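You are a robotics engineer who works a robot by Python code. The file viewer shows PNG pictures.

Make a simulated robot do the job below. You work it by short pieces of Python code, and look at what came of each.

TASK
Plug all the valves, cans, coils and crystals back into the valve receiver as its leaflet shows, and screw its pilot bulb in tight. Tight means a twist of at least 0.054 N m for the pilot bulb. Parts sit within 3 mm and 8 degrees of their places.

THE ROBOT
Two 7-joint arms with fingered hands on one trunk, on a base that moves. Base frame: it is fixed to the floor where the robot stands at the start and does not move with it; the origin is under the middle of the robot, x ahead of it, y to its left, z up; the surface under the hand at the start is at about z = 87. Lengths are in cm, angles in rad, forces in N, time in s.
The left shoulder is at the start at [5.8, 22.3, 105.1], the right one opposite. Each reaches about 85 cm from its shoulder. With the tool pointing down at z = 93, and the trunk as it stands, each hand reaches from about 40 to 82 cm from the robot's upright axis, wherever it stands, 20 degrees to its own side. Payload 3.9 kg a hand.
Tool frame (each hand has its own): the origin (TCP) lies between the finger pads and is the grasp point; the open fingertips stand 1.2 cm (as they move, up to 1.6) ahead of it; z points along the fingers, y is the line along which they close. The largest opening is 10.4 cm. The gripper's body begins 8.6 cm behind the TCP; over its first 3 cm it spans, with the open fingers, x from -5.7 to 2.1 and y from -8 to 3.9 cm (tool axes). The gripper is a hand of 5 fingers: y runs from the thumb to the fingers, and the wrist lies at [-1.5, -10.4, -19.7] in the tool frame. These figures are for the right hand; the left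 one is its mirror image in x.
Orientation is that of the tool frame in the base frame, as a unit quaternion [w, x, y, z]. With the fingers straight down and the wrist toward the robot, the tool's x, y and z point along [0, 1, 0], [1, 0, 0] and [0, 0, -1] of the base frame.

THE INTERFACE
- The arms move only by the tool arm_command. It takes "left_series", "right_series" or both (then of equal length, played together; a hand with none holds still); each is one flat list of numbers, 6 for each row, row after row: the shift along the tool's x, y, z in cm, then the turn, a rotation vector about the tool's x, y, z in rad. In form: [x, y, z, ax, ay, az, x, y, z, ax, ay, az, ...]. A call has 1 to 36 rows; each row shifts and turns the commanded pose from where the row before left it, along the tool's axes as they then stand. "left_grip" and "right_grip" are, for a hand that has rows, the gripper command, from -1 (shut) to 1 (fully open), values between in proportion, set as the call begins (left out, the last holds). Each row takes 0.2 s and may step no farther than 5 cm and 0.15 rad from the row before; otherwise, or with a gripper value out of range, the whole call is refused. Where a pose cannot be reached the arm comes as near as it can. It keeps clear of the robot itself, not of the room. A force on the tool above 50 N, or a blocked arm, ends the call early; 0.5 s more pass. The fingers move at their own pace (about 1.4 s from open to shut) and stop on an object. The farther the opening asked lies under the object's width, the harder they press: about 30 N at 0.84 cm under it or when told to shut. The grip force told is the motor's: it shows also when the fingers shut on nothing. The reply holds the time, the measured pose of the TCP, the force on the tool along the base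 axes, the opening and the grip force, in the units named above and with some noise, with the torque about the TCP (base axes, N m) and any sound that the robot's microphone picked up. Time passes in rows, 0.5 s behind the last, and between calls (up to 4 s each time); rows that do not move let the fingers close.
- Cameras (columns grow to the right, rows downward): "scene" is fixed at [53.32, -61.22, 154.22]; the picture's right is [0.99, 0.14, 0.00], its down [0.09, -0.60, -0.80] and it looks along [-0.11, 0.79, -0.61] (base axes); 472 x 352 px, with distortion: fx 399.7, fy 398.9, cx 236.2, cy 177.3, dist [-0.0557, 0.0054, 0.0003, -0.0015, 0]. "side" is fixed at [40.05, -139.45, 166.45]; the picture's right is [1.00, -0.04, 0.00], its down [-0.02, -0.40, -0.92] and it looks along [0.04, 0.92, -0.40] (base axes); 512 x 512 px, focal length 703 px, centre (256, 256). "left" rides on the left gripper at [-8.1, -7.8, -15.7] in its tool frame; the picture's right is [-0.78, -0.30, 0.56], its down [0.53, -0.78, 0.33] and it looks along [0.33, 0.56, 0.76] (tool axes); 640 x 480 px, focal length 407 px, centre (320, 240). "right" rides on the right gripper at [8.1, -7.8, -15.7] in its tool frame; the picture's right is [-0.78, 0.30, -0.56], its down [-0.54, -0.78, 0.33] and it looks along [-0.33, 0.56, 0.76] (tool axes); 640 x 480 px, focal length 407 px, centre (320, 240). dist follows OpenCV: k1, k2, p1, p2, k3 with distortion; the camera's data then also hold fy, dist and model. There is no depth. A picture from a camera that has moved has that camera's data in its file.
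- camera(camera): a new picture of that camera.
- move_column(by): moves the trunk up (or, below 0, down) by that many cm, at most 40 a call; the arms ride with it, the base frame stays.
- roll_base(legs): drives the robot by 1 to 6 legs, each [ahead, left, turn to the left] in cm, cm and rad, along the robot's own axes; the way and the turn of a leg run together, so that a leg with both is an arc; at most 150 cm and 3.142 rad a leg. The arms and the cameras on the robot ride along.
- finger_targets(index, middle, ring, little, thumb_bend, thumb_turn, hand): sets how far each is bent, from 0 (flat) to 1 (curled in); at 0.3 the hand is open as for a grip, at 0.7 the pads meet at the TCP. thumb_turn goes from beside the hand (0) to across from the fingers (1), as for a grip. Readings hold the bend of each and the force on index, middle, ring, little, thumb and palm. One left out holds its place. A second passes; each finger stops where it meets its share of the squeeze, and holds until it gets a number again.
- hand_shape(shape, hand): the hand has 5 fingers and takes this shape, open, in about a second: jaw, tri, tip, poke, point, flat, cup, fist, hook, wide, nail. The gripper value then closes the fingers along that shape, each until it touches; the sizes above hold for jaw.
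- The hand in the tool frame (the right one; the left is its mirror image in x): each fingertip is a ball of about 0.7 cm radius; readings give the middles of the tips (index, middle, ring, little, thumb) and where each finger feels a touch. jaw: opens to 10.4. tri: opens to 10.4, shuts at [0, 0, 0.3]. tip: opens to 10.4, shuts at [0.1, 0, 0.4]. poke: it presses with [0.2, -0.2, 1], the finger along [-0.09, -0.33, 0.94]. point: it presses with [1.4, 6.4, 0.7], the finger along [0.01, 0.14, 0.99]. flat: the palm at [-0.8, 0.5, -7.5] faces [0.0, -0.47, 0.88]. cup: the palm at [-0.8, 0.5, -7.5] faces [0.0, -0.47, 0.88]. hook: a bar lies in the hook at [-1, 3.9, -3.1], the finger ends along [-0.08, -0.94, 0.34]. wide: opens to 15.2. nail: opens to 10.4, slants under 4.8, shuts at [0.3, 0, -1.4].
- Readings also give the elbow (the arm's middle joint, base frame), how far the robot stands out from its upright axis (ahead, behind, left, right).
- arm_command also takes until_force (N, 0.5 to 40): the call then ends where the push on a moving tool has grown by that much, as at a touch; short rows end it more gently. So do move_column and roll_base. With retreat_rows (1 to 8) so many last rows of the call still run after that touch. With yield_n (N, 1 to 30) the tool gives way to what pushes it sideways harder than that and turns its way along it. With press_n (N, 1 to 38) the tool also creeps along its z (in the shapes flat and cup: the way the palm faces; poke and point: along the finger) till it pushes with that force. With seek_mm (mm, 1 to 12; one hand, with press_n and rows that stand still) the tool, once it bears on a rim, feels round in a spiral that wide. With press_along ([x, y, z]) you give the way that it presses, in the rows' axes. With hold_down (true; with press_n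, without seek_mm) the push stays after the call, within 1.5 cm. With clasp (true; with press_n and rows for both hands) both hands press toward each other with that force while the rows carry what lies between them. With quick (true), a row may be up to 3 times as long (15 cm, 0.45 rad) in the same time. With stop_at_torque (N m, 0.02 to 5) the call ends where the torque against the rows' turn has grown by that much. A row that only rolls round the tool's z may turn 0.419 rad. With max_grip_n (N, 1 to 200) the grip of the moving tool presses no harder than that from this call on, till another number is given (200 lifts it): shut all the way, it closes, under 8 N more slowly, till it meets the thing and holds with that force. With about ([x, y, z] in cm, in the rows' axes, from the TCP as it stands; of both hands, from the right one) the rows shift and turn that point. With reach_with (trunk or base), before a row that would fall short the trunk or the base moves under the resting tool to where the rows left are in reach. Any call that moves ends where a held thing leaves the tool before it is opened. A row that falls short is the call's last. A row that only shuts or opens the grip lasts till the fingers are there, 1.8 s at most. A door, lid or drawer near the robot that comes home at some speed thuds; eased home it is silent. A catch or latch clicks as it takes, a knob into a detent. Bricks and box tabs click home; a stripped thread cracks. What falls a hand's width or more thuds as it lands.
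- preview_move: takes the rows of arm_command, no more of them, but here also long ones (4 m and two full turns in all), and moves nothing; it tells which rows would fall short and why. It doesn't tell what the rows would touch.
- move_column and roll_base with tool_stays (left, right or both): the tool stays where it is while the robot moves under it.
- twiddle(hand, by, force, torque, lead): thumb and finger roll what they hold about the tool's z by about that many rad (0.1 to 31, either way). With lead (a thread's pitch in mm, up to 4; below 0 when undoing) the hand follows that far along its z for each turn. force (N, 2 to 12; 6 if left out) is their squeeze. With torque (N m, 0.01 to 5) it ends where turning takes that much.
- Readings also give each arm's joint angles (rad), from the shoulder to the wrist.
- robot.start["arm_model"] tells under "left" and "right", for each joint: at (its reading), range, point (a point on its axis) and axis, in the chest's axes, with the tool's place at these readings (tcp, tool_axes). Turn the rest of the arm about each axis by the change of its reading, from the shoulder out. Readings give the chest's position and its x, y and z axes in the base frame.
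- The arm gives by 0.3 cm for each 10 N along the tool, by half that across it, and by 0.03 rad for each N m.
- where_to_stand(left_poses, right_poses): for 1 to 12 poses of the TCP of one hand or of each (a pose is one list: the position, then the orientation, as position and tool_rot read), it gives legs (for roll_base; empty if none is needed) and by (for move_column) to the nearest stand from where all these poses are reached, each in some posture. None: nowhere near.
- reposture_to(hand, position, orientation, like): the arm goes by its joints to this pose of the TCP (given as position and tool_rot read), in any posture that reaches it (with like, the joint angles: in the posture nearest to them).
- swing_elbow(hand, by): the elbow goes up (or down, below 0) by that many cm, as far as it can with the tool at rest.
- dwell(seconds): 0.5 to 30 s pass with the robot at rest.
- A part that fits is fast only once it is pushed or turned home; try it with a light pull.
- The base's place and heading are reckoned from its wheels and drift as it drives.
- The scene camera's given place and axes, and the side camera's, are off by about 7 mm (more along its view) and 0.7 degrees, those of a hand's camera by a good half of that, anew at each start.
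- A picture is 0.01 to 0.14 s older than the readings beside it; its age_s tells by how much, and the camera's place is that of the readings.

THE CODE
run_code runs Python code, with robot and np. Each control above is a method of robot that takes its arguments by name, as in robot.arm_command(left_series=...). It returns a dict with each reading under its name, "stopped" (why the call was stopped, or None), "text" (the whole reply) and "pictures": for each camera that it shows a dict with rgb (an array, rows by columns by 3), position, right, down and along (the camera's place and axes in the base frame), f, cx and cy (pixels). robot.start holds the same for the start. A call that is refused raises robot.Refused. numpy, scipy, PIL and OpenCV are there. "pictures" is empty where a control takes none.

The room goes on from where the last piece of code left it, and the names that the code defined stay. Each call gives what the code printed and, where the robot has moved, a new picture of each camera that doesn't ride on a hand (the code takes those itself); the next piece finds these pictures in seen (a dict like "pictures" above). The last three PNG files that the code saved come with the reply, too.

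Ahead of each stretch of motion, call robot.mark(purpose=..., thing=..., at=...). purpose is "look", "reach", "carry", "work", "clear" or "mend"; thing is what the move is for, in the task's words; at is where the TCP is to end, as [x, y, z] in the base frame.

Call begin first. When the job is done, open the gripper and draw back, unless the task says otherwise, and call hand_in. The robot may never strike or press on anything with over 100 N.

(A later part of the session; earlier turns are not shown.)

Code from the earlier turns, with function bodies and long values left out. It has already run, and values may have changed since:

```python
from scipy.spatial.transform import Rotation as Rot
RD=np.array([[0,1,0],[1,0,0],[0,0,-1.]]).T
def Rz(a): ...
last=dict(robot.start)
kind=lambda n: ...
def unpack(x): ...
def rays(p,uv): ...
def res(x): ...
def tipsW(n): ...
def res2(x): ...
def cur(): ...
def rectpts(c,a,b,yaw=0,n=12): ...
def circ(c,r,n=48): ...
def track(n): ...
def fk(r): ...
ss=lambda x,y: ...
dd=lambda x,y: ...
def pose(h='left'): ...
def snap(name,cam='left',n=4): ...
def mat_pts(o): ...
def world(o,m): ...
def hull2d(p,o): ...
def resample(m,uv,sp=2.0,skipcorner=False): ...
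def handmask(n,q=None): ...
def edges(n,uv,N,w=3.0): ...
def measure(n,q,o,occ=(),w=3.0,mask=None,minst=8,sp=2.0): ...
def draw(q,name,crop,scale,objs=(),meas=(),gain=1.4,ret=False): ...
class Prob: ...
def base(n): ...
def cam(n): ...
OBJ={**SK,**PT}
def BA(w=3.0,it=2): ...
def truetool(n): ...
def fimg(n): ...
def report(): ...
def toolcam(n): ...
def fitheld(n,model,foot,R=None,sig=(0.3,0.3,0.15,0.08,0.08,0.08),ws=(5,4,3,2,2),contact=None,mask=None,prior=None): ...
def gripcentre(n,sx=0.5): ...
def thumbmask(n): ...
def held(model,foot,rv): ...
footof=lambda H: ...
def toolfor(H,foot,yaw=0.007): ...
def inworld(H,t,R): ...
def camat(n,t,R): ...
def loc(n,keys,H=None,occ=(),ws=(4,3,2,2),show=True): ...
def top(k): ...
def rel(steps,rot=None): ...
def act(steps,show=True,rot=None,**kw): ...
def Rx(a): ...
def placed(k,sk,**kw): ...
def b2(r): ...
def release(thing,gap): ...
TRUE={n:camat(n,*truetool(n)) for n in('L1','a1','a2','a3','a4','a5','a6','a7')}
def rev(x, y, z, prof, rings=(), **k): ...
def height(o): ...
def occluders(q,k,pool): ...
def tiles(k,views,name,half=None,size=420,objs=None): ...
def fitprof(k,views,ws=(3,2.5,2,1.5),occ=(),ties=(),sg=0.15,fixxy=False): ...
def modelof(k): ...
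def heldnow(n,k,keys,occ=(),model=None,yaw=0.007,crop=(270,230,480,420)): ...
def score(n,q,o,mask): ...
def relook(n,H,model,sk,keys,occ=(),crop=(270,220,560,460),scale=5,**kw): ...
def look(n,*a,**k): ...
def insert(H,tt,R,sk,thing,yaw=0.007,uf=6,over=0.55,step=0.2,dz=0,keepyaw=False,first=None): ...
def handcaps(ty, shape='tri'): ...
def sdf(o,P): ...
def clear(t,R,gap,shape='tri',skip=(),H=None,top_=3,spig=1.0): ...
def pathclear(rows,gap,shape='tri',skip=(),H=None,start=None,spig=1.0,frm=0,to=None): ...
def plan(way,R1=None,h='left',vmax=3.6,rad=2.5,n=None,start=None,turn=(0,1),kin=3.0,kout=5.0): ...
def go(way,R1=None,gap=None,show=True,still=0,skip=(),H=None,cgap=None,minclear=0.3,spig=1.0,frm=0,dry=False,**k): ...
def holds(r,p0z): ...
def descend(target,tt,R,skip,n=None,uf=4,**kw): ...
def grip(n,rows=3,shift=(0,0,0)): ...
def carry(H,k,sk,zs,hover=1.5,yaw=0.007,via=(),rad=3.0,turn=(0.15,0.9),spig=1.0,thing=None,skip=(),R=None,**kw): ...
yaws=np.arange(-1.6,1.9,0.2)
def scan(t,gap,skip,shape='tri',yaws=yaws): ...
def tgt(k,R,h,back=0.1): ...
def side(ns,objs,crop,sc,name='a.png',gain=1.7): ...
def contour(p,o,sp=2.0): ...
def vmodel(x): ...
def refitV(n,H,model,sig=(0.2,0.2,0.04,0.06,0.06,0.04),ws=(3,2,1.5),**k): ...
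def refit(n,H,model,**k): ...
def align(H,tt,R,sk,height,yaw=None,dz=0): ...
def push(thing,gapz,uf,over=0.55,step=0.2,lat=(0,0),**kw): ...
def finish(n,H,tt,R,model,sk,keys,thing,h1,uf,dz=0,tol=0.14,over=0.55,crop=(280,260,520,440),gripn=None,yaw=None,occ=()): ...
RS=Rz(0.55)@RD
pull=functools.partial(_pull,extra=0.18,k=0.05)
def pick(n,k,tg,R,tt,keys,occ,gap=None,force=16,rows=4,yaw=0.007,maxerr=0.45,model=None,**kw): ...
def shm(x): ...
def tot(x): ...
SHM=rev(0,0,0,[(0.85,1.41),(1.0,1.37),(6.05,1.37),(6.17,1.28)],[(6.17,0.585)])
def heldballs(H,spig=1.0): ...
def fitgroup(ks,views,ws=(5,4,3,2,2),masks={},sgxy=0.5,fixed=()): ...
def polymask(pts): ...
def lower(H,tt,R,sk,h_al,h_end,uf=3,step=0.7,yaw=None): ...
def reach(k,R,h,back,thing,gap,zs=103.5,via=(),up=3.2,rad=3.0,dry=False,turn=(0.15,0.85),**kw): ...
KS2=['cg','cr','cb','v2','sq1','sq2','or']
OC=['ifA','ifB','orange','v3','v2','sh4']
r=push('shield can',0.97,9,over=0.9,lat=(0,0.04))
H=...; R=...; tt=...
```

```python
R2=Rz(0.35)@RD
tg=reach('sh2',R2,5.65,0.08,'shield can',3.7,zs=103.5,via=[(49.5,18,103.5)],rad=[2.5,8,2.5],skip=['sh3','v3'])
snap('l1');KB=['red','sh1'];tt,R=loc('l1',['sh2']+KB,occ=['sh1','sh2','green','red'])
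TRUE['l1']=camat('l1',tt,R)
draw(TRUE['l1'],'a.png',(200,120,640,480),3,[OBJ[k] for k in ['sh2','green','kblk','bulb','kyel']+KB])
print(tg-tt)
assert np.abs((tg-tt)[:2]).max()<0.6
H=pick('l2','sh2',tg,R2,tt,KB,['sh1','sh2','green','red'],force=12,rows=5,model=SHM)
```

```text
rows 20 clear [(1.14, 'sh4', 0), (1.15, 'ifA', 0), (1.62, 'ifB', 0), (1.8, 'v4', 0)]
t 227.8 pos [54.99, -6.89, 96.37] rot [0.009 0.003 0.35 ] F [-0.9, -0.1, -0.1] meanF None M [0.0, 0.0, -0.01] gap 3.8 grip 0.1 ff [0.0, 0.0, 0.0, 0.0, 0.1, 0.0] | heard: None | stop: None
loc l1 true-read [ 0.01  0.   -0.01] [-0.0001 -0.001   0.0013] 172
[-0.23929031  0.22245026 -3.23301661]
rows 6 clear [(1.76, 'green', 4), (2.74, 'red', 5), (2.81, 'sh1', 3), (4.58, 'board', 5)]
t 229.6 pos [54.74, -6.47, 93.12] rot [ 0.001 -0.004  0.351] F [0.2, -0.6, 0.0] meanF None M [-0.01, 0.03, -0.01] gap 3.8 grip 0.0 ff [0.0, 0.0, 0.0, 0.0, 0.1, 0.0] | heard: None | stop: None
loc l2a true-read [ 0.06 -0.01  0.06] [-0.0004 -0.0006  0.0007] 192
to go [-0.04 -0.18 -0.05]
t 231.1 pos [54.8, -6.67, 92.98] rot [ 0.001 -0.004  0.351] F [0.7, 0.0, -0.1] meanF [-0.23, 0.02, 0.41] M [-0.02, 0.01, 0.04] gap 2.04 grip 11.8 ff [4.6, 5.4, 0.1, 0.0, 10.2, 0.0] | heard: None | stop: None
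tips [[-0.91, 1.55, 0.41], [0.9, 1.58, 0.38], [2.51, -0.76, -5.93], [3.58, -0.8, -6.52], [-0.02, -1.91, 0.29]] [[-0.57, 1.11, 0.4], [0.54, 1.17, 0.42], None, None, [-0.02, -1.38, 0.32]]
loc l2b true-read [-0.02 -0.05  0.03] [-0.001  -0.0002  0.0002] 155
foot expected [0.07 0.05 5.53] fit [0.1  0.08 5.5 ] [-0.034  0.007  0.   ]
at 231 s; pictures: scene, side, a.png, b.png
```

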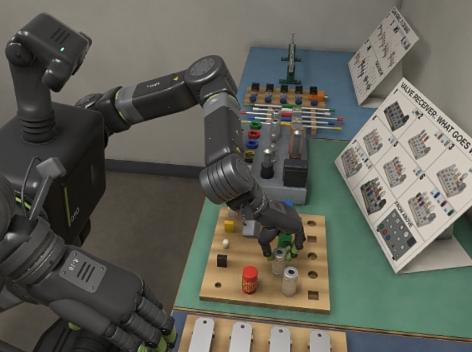

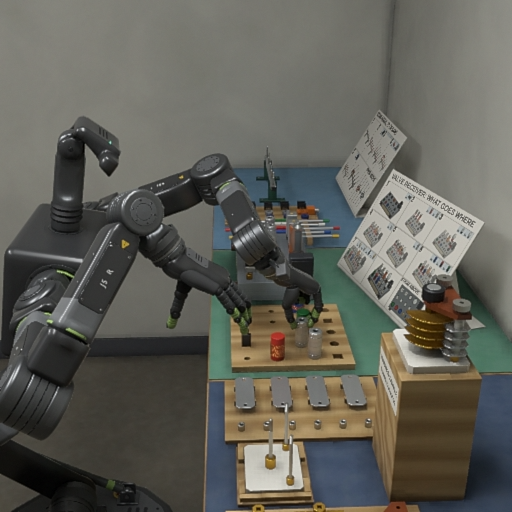

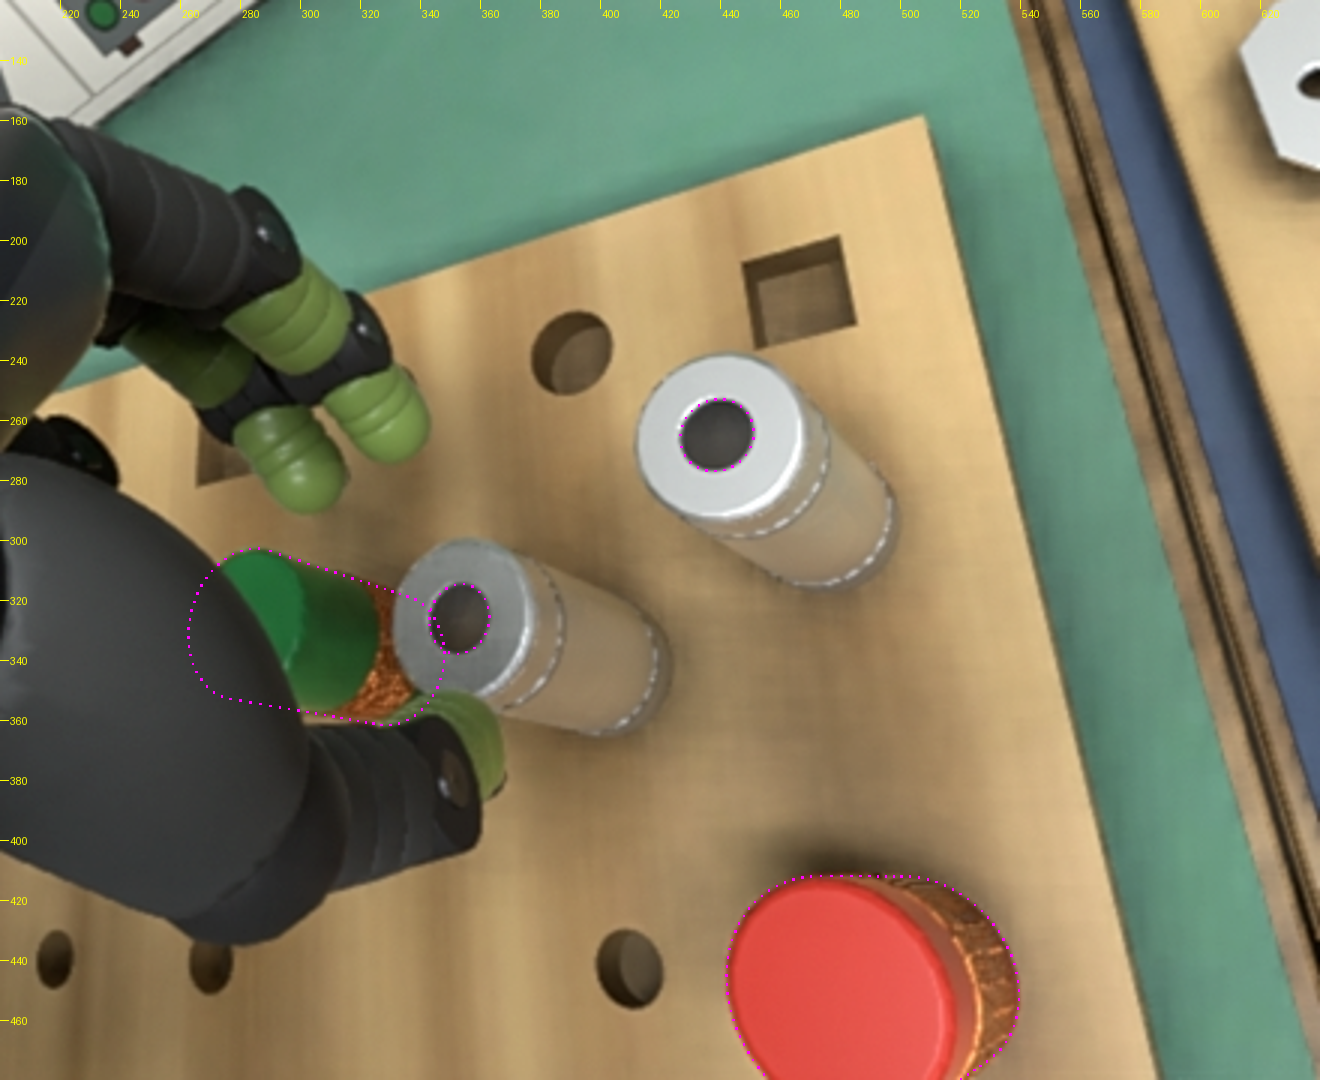

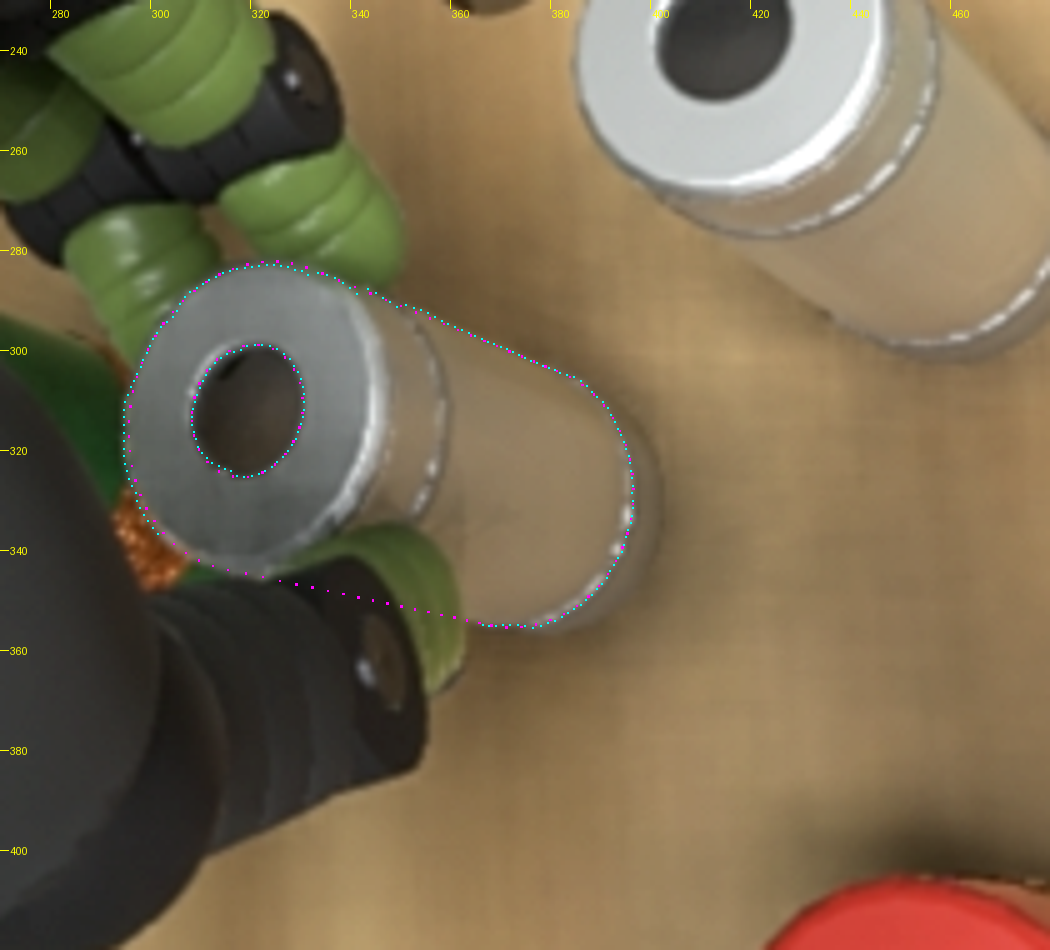

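```python
Hn=dict(H,x=0.03,y=-0.03,R=Rot.from_rotvec(-0.6*np.array(H['rv'])).as_matrix()@H['R'])
r=carry(Hn,'sh2','s3',106.5,hover=6.3,yaw=0.47,via=[(48.6,20,106.5)],rad=[4,8,2.5],spig=0,thing='shield can',skip=['v2'])
KS3=['cr','cb','v1','sq2','or','br'];OC=['ifA','ifB','orange','rect','v1','v2','sh4','sh3','blkv']
H,tt,R=look('l3',Hn,SHM,'s3',KS3,OC,span=0.15,ws=(2,1.5),crop=(250,180,600,480),scale=4)
```

```text
rows 20 clear [(1.28, 'blkv', 12), (1.81, 'green', 0), (2.51, 'sh1', 0), (3.06, 'sh3', 19)]
t 236.0 pos [50.72, 34.1, 103.5] rot [-0.004  0.013  0.819] F [-0.6, 0.2, 0.0] meanF None M [-0.02, 0.0, 0.0] gap 1.86 grip 8.5 ff [2.4, 4.7, 0.1, 0.0, 7.4, 0.1] | heard: None | stop: None
held [ 0.08 -0.21  5.53] moved [ 0.05 -0.18  0.03] [ 0.031 -0.018  0.004] score 5.02
loc l3 true-read [ 0.07  0.06 -0.05] [-0.0015 -0.001  -0.0005] 333
foot - socket [-0.3  0.1  6.4] tilt [-0.033  0.021  0.47 ]
at 236 s; pictures: scene, side, a.png
```

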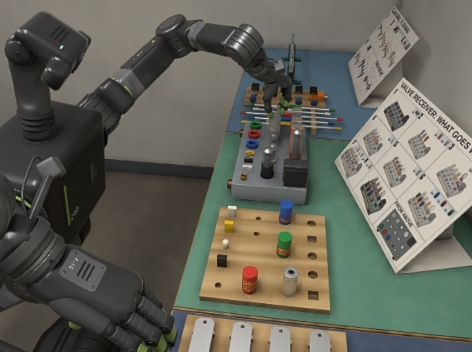

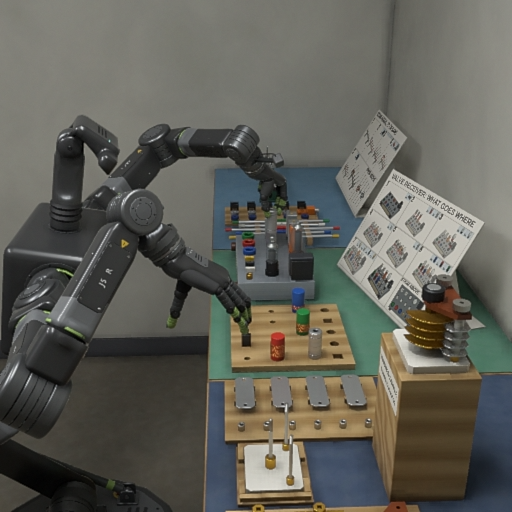

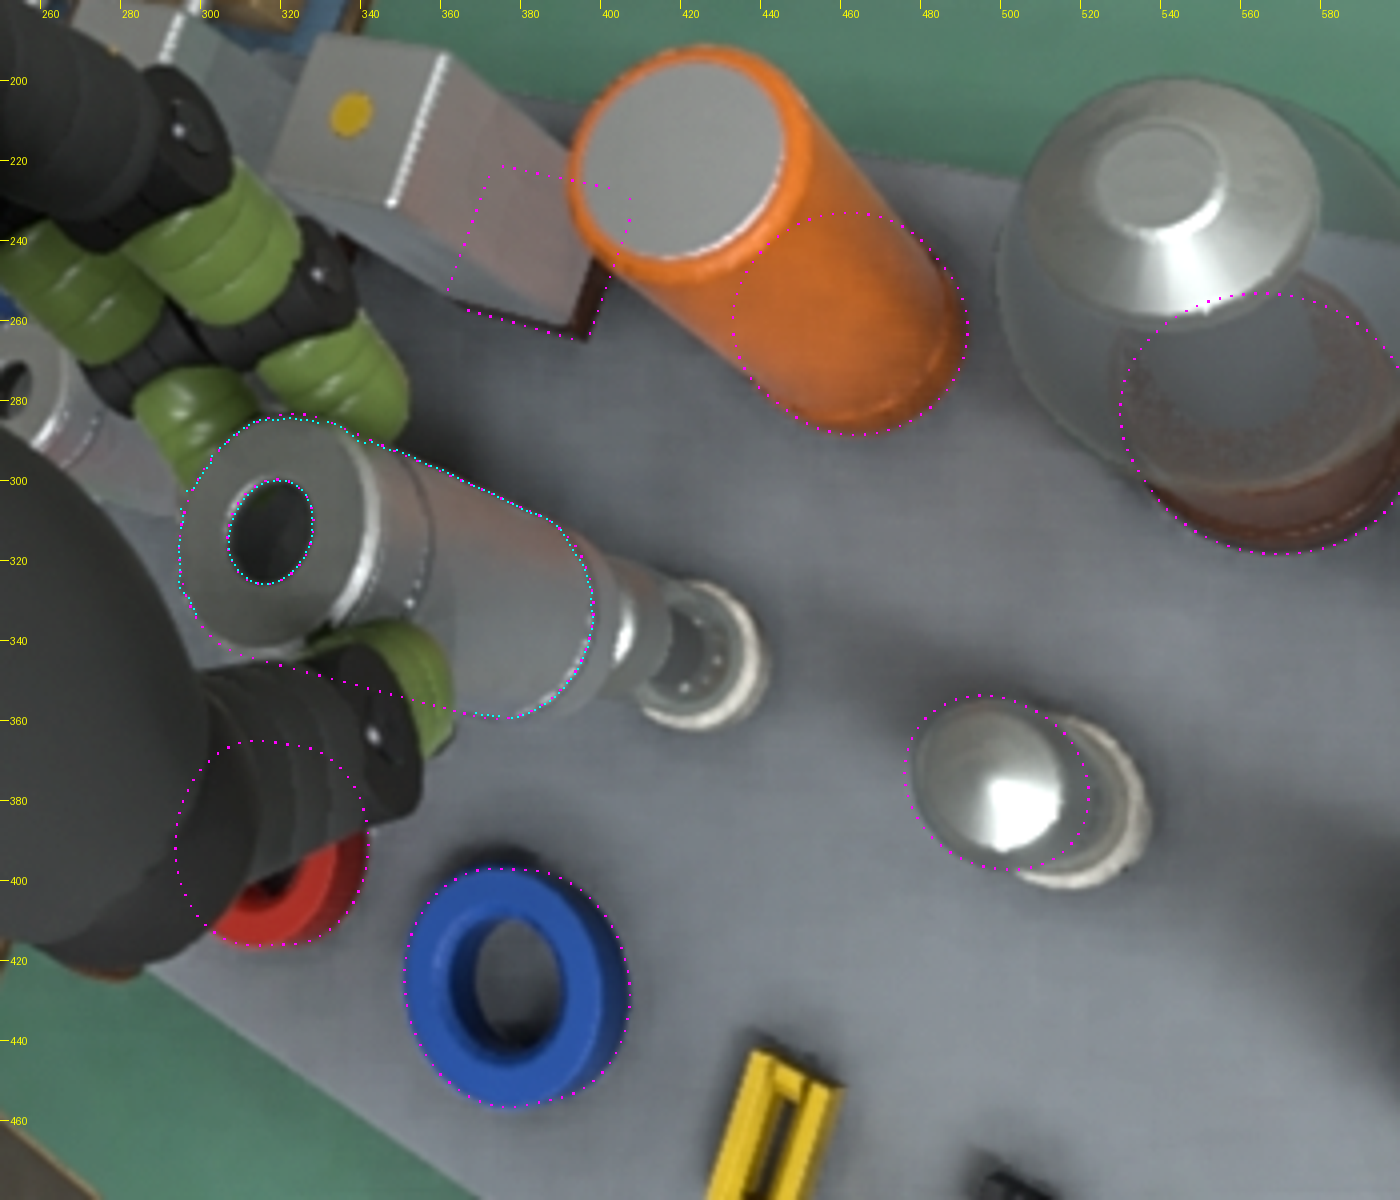

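```python
r=lower(H,tt,R,'s3',5.6,1.1)
H,tt,R=look('l4',H,SHM,'s3',KS3,OC,span=0.12,ws=(2,1.5),crop=(250,180,600,480),scale=4)
print(last['left_fingertips'],last['left_touch'])
```

```text
align [ 0.23 -0.3  -0.8 ] [ 0.036 -0.013  0.   ]
t 238.9 pos [51.11, 33.8, 98.11] rot [ 0.016 -0.016  0.817] F [-1.0, 0.9, -0.7] meanF None M [0.02, 0.02, -0.01] gap 1.86 grip 8.5 ff [2.5, 4.7, 0.0, 0.0, 7.3, 0.1] | heard: None | stop: None
held [ 0.08 -0.2   5.57] moved [0.01 0.01 0.04] [ 0.001 -0.003 -0.005] score 5.02
loc l4 true-read [-0.09  0.01  0.01] [-0.002   0.0005  0.0006] 325
foot - socket [ 0.02 -0.07  1.03] tilt [-0.011 -0.003  0.475]
[[-0.91, 1.36, 0.44], [0.9, 1.58, 0.38], [2.57, -0.42, -6.57], [3.72, -0.54, -7.12], [-0.09, -1.87, 0.41]] [[-0.59, 1.01, 0.36], [0.81, 1.09, 0.47], None, None, [-0.03, -1.38, 0.26]]
at 239 s; pictures: scene, side, a.png
```

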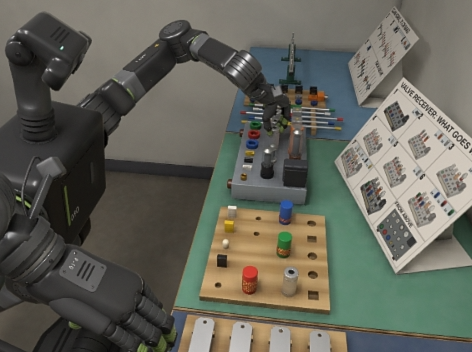

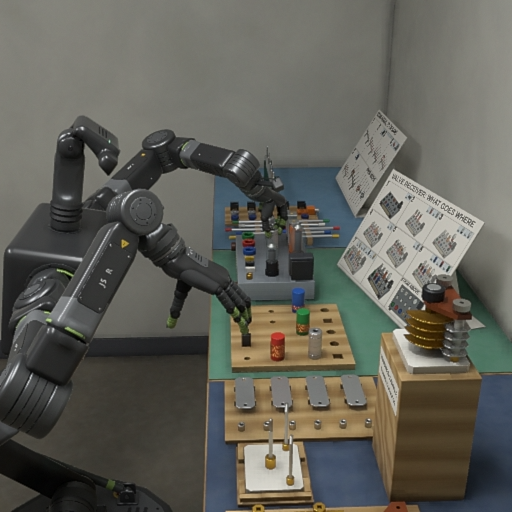

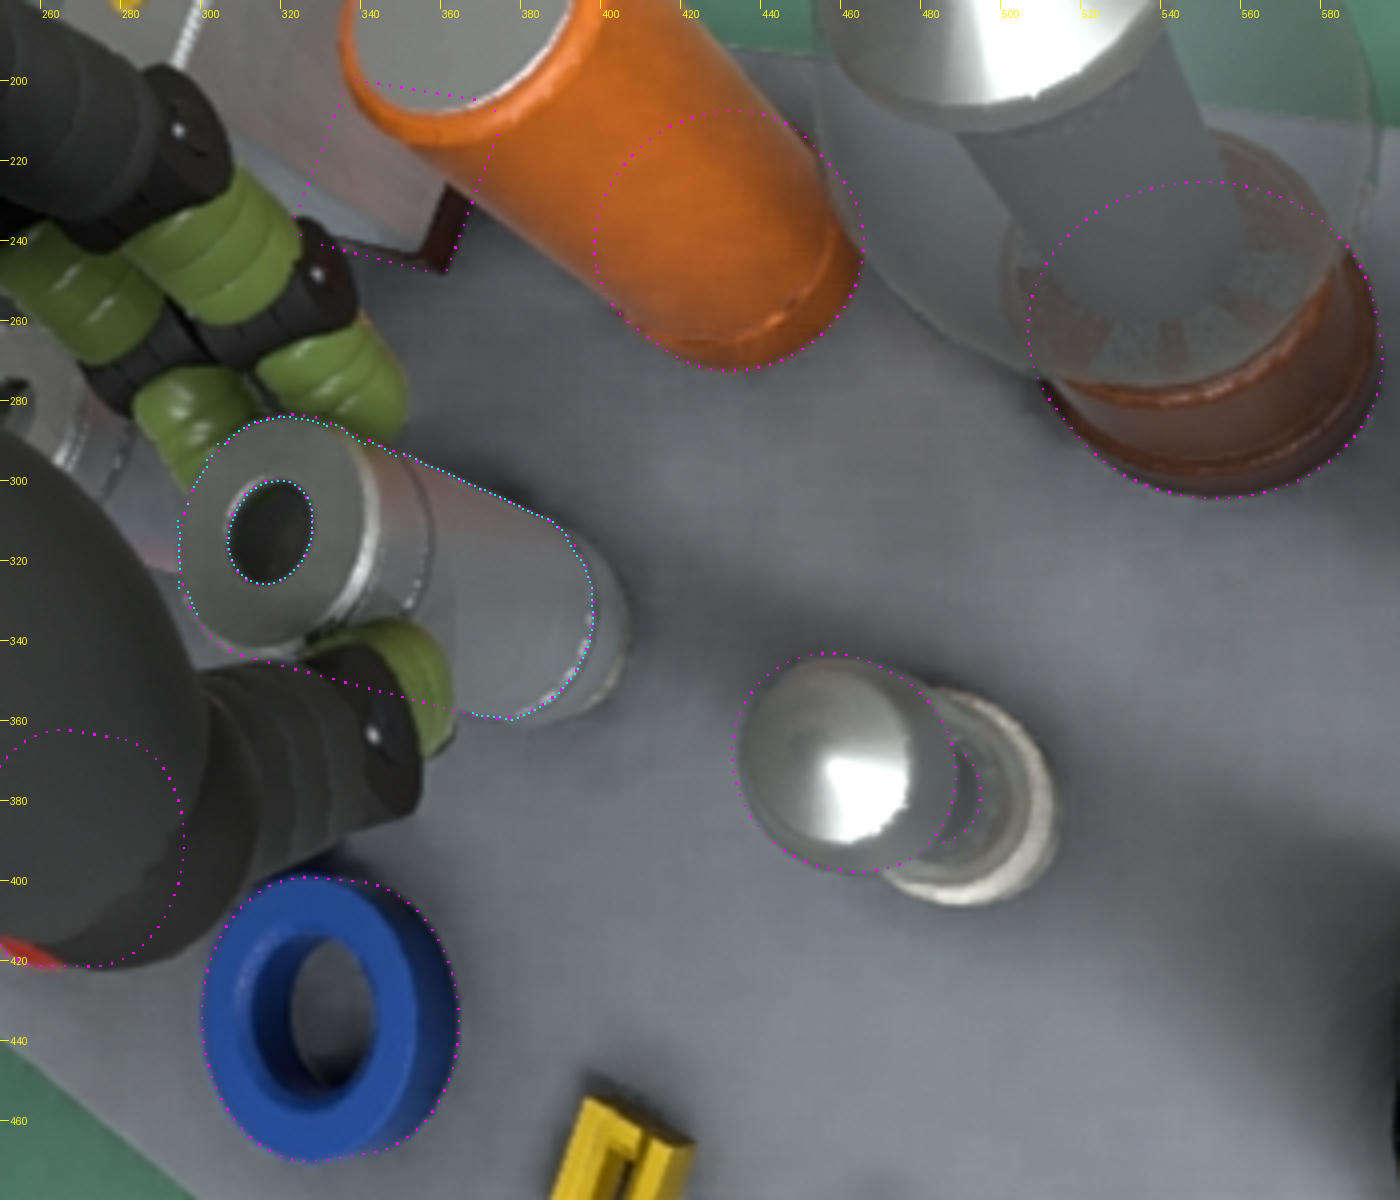

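```python
r=push('shield can',1.03,9,over=0.9,lat=(-0.02,0.05))
H,tt,R=look('l5',H,SHM,'s3',KS3,OC,span=0.12,ws=(2,1.5),crop=(250,180,600,480),scale=4,sig=(0.2,0.2,0.15,0.06,0.06,0.04))
if r.get('heard') and 'snap' in str(r['heard']):
    ok=pull('shield can');print(ok)
    if ok: release('shield can',3.7);placed('sh2','s3')
```

```text
seat z (reading) 97.08
t 241.5 pos [51.03, 33.8, 96.95] rot [ 0.016 -0.022  0.819] F [-0.8, 0.8, 2.3] meanF None M [0.0, 0.02, -0.01] gap 1.94 grip 11.8 ff [4.0, 8.0, 0.1, 0.0, 11.4, 0.1] | heard: snap | stop: stopped in row 10 (left hand): the force on the tool changed by as much as was asked; the commanded pose now lies on the row's line, as far along as the tool got
held [ 0.21 -0.17  5.47] moved [ 0.13  0.03 -0.09] [ 0.     0.014 -0.   ] score 4.86
loc l5 true-read [ 0.02  0.07 -0.  ] [-0.0019  0.0004  0.002 ] 349
foot - socket [ 0.01  0.1  -0.05] tilt [ 0.001 -0.001  0.478]
pull: d 0.29 dz 0.02 F [-0.4, -0.1, -3.2] meanF [-0.84, -0.09, -2.52] heard None None
True
t 243.8 pos [51.1, 33.79, 97.2] rot [ 0.022 -0.013  0.813] F [-0.7, -0.2, 0.3] meanF [-0.21, 0.11, -0.75] M [-0.02, 0.02, 0.01] gap 3.68 grip 0.0 ff [0.1, 0.0, 0.1, 0.0, 0.0, 0.0] | heard: None | stop: None
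at 244 s; pictures: scene, side, a.png
```

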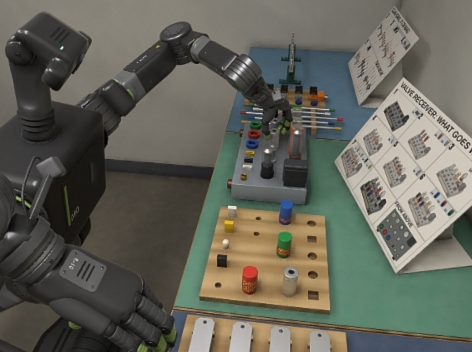

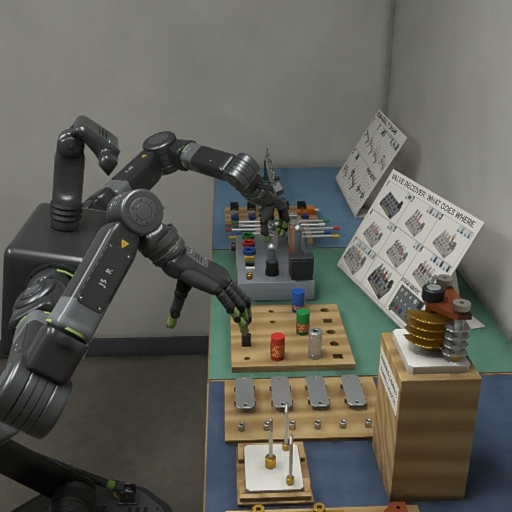

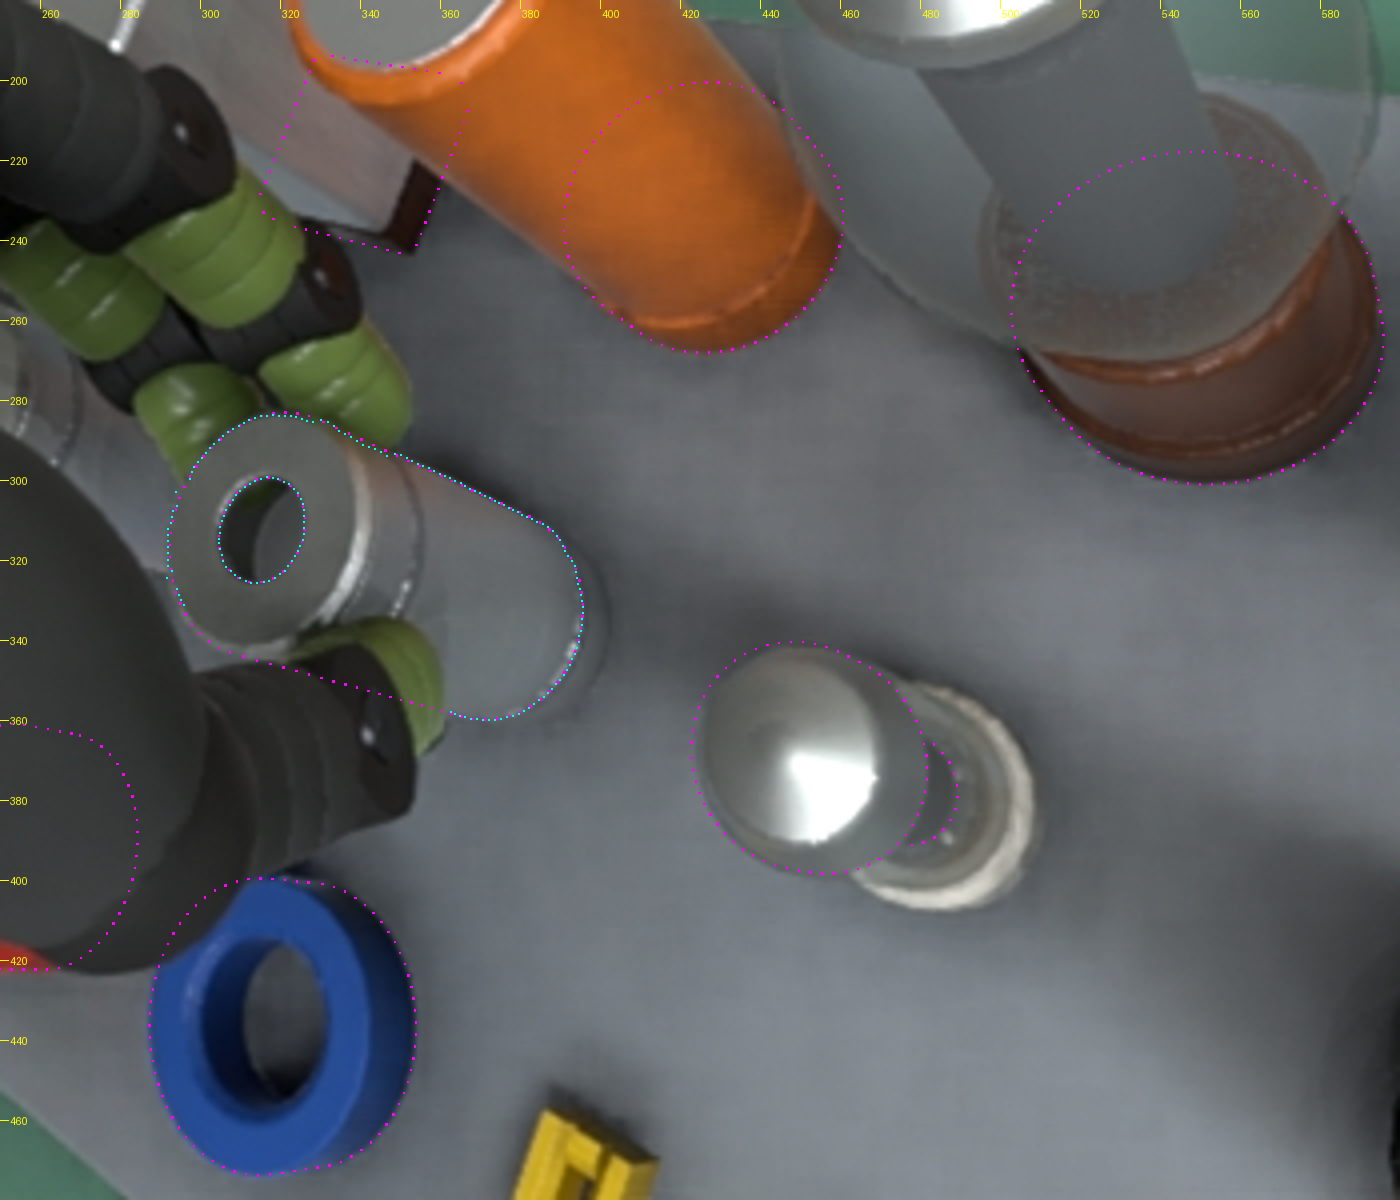

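```python
ys=np.arange(0.5,1.5,0.1)
print(scan(top('s4')+[0,0,5.4],3.7,['sh1','v1'],yaws=ys));print(' '.join('%5.1f'%y for y in ys))
R2=Rz(0.4)@RD
tg=reach('sh1',R2,5.65,0.08,'shield can',3.7,zs=103.5,via=[(49.5,18,103.5)],rad=[2.5,8,2.5],skip=['sh2','v2'])
snap('m1');KB=['red','green'];tt,R=loc('m1',['sh1']+KB,occ=['sh1','green','red'])
TRUE['m1']=camat('m1',tt,R)
draw(TRUE['m1'],'a.png',(200,120,640,480),3,[OBJ[k] for k in ['sh1','kblk','bulb','kyel']+KB])
print(tg-tt)
```

```text
0.2   0.4   0.6   0.9   0.8   0.5   0.2   0.0  -0.1  -0.0
  0.5   0.6   0.7   0.8   0.9   1.0   1.1   1.2   1.3   1.4
rows 19 clear [(1.31, 'orange', 0), (1.43, 'sh3', 0), (1.58, 'ifA', 0), (1.98, 'sh1', 18)]
t 248.8 pos [57.23, -11.2, 96.16] rot [-0.003 -0.006  0.406] F [0.2, 0.8, 0.0] meanF None M [-0.01, -0.01, -0.03] gap 3.67 grip 0.1 ff [0.1, 0.0, 0.1, 0.1, 0.1, 0.0] | heard: None | stop: None
loc m1 true-read [-0.04 -0.12  0.  ] [-0.0007 -0.0001  0.0011] 84
[-0.15687446 -0.11378477 -3.03725538]
at 249 s; pictures: scene, side, a.png
```

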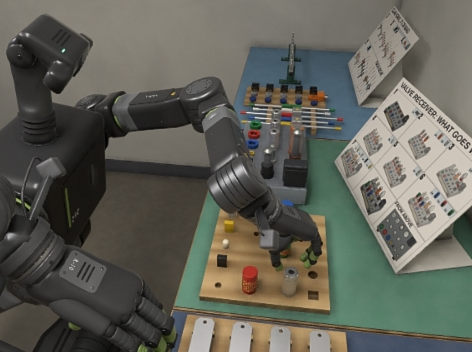

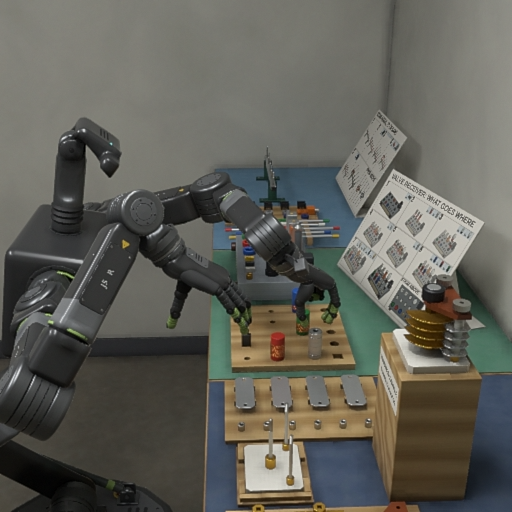

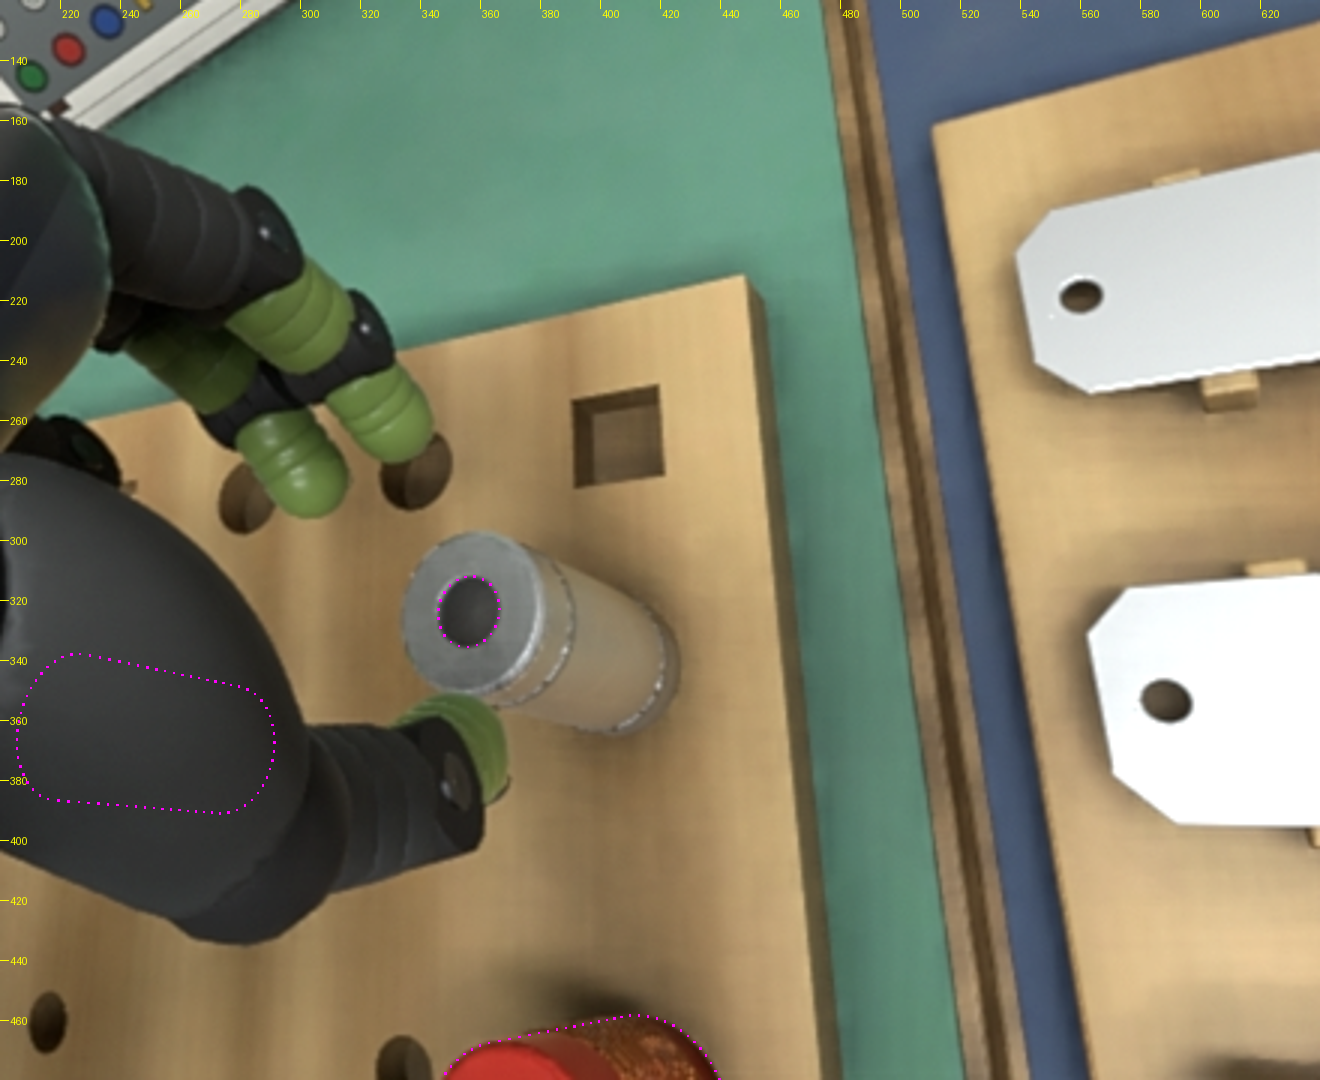

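```python
tg=tgt('sh1',R2,5.68,0.02)
H=pick('m2','sh1',tg,R2,tt,['red'],['sh1','green','red'],force=12,rows=5,model=SHM)
```

```text
rows 5 clear [(3.13, 'red', 4), (4.6, 'board', 4), (5.94, 'green', 4), (11.63, 'kblk', 4)]
t 250.5 pos [57.11, -11.44, 93.2] rot [0.001 0.004 0.399] F [-0.2, 0.2, -1.4] meanF None M [0.02, 0.0, -0.03] gap 3.67 grip 0.0 ff [0.1, 0.0, 0.1, 0.0, 0.0, 0.1] | heard: None | stop: None
loc m2a true-read [-0.05 -0.01  0.04] [-0.0006 -0.0001  0.0009] 91
to go [ 0.02  0.03 -0.08]
t 252.6 pos [57.11, -11.46, 93.19] rot [0.001 0.004 0.399] F [0.2, 0.3, 0.6] meanF [-0.06, -0.01, 0.17] M [0.01, 0.01, 0.02] gap 1.96 grip 12.4 ff [6.0, 5.1, 0.0, 0.0, 11.2, 0.0] | heard: None | stop: None
tips [[-0.92, 1.6, 0.42], [0.84, 1.41, 0.48], [2.54, -0.57, -6.45], [3.62, -0.75, -6.86], [-0.07, -1.86, 0.22]] [[-0.66, 1.21, 0.39], [0.59, 0.95, 0.43], None, None, [0.04, -1.38, 0.26]]
loc m2b true-read [-0.06 -0.02  0.  ] [-0.0003  0.0005  0.0001] 54
foot expected [0.03 0.1  5.72] fit [ 0.08 -0.02  5.7 ] [-0.017  0.02  -0.007]
at 253 s; pictures: scene, side, b.png
```

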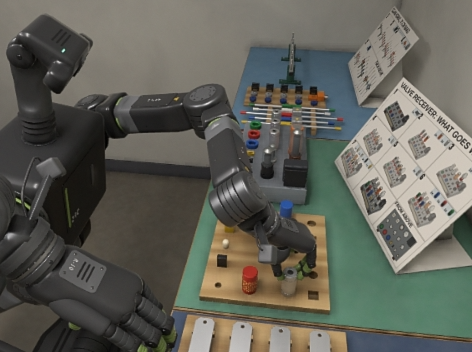

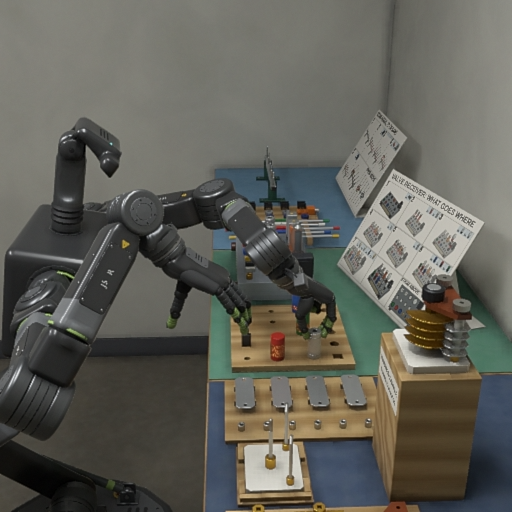

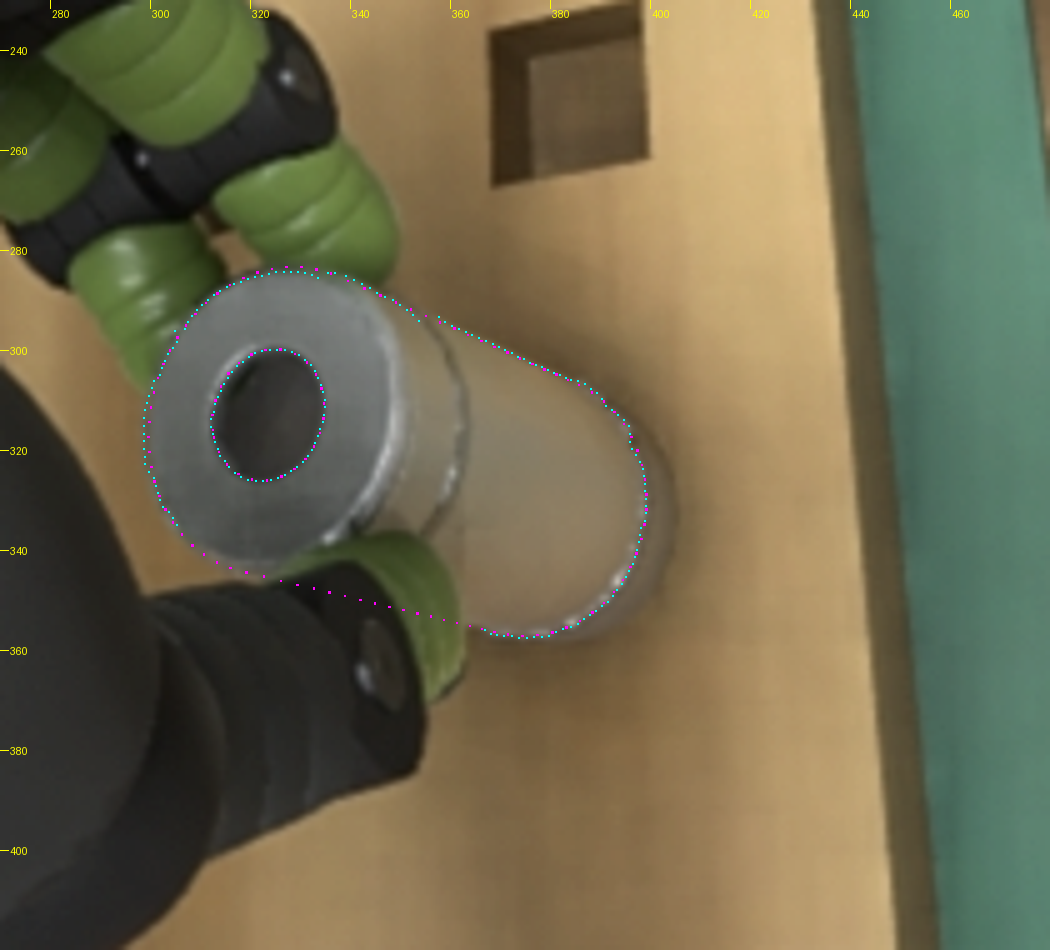

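```python
Hn=dict(H,x=0.0,y=-0.08,R=Rot.from_rotvec(-0.8*np.array(H['rv'])).as_matrix()@H['R'])
r=carry(Hn,'sh1','s4',107,hover=6.3,yaw=0.43,via=[(49.2,17,107)],rad=[4,6,2.0],spig=0,thing='shield can',skip=['v1'])
KS4=['cb','or','br','blk','ksy','ksb'];OC=['ifA','orange','rect','v1','sh2','sh3','blkv']
H,tt,R=look('m3',Hn,SHM,'s4',KS4,OC,span=0.15,ws=(2,1.5),crop=(250,180,600,480),scale=4)
```

```text
rows 20 clear [(1.58, 'blkv', 13), (2.65, 'rect', 18), (3.03, 'sh2', 19), (3.66, 'v2', 19)]
t 257.1 pos [50.79, 28.34, 103.38] rot [-0.004  0.001  0.819] F [0.1, 0.6, 0.1] meanF None M [0.02, 0.02, 0.0] gap 1.91 grip 12.4 ff [5.7, 5.7, 0.0, 0.0, 11.0, 0.1] | heard: None | stop: None
held [ 0.03 -0.01  5.7 ] moved [0.03 0.07 0.  ] [-0.007  0.002 -0.006] score 5.02
loc m3 true-read [ 0.04 -0.   -0.02] [-0.0002  0.0005  0.0003] 291
foot - socket [-0.08  0.2   6.14] tilt [ 0.007 -0.009  0.435]
at 257 s; pictures: scene, side, a.png
```

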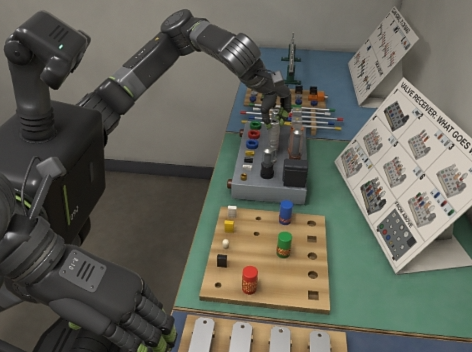

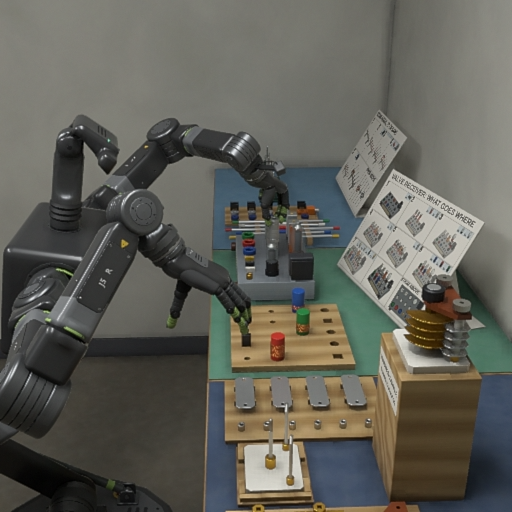

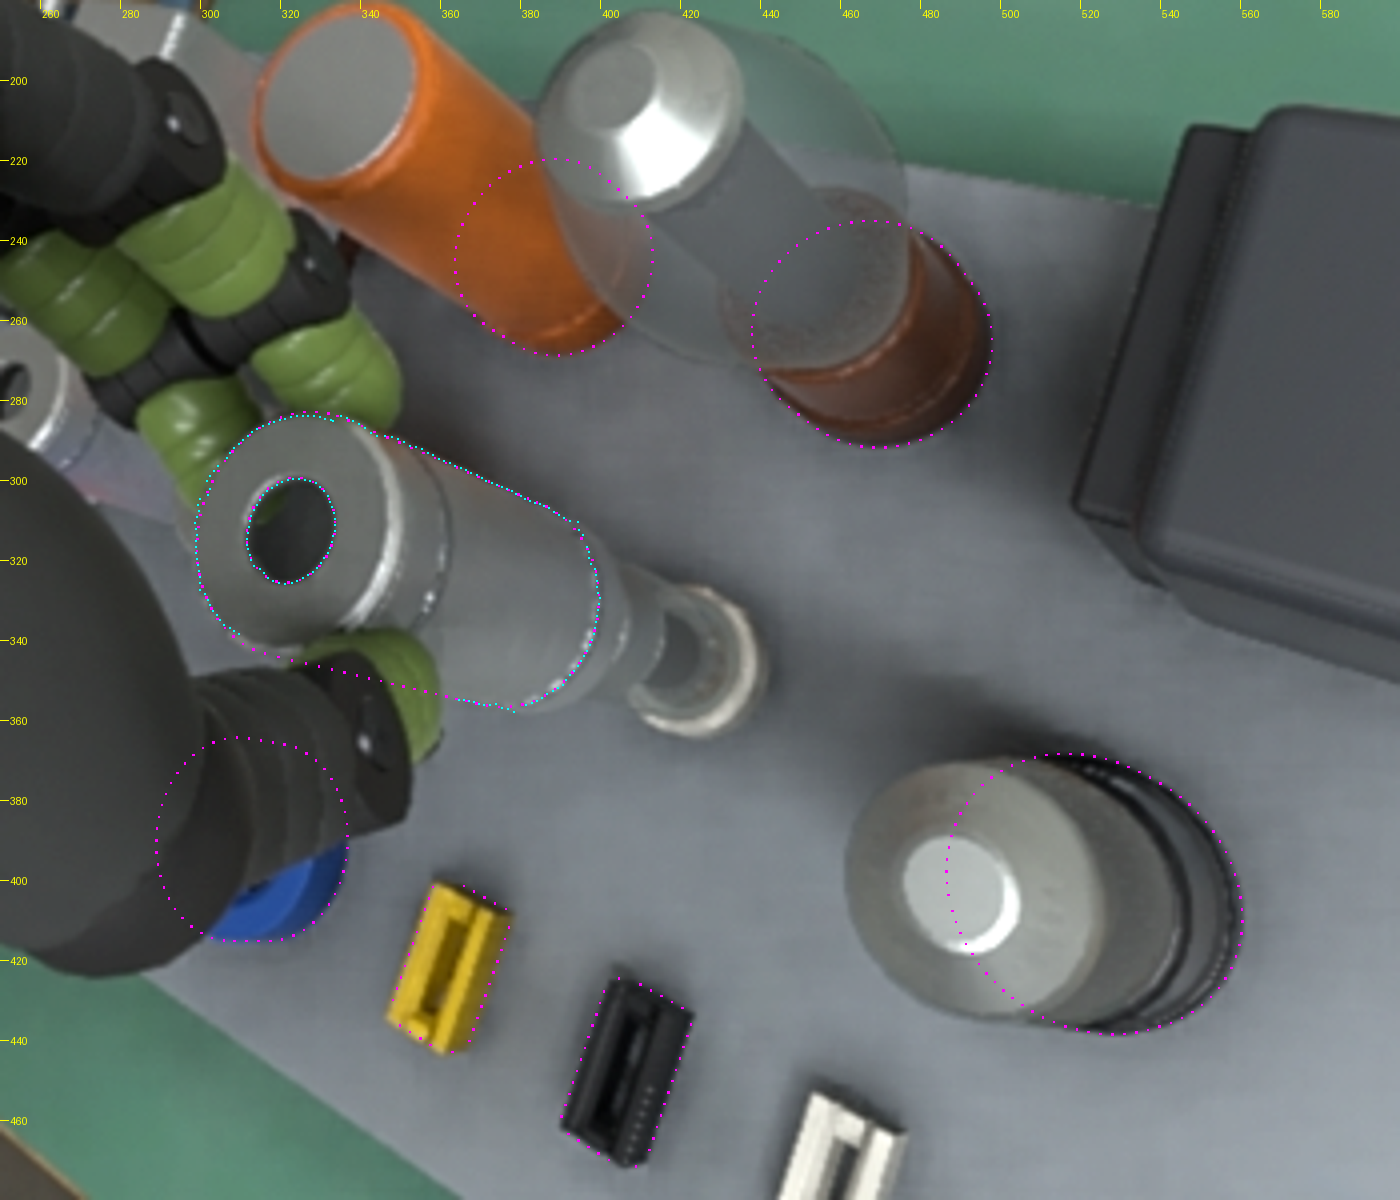

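```python
TRUE['m3']=camat('m3',tt,R)
r=lower(H,tt,R,'s4',5.5,1.1)
H,tt,R=look('m4',H,SHM,'s4',KS4,OC,span=0.12,ws=(2,1.5),crop=(250,180,600,480),scale=4)
TRUE['m4']=camat('m4',tt,R)
```

```text
align [ 0.12 -0.15 -0.64] [-0.009  0.007  0.   ]
t 259.9 pos [50.93, 28.0, 98.47] rot [-0.012  0.015  0.817] F [0.3, -0.2, -0.2] meanF None M [0.0, 0.0, 0.0] gap 1.91 grip 11.8 ff [6.2, 5.3, 0.0, 0.0, 11.1, 0.1] | heard: None | stop: None
held [ 0.02 -0.    5.71] moved [-0.01  0.01  0.01] [-0.002  0.005 -0.003] score 5.06
loc m4 true-read [0.21 0.15 0.07] [ 0.0003 -0.0004  0.001 ] 278
foot - socket [ 0.21 -0.05  1.3 ] tilt [0.003 0.003 0.437]
at 260 s; pictures: scene, side, a.png
```

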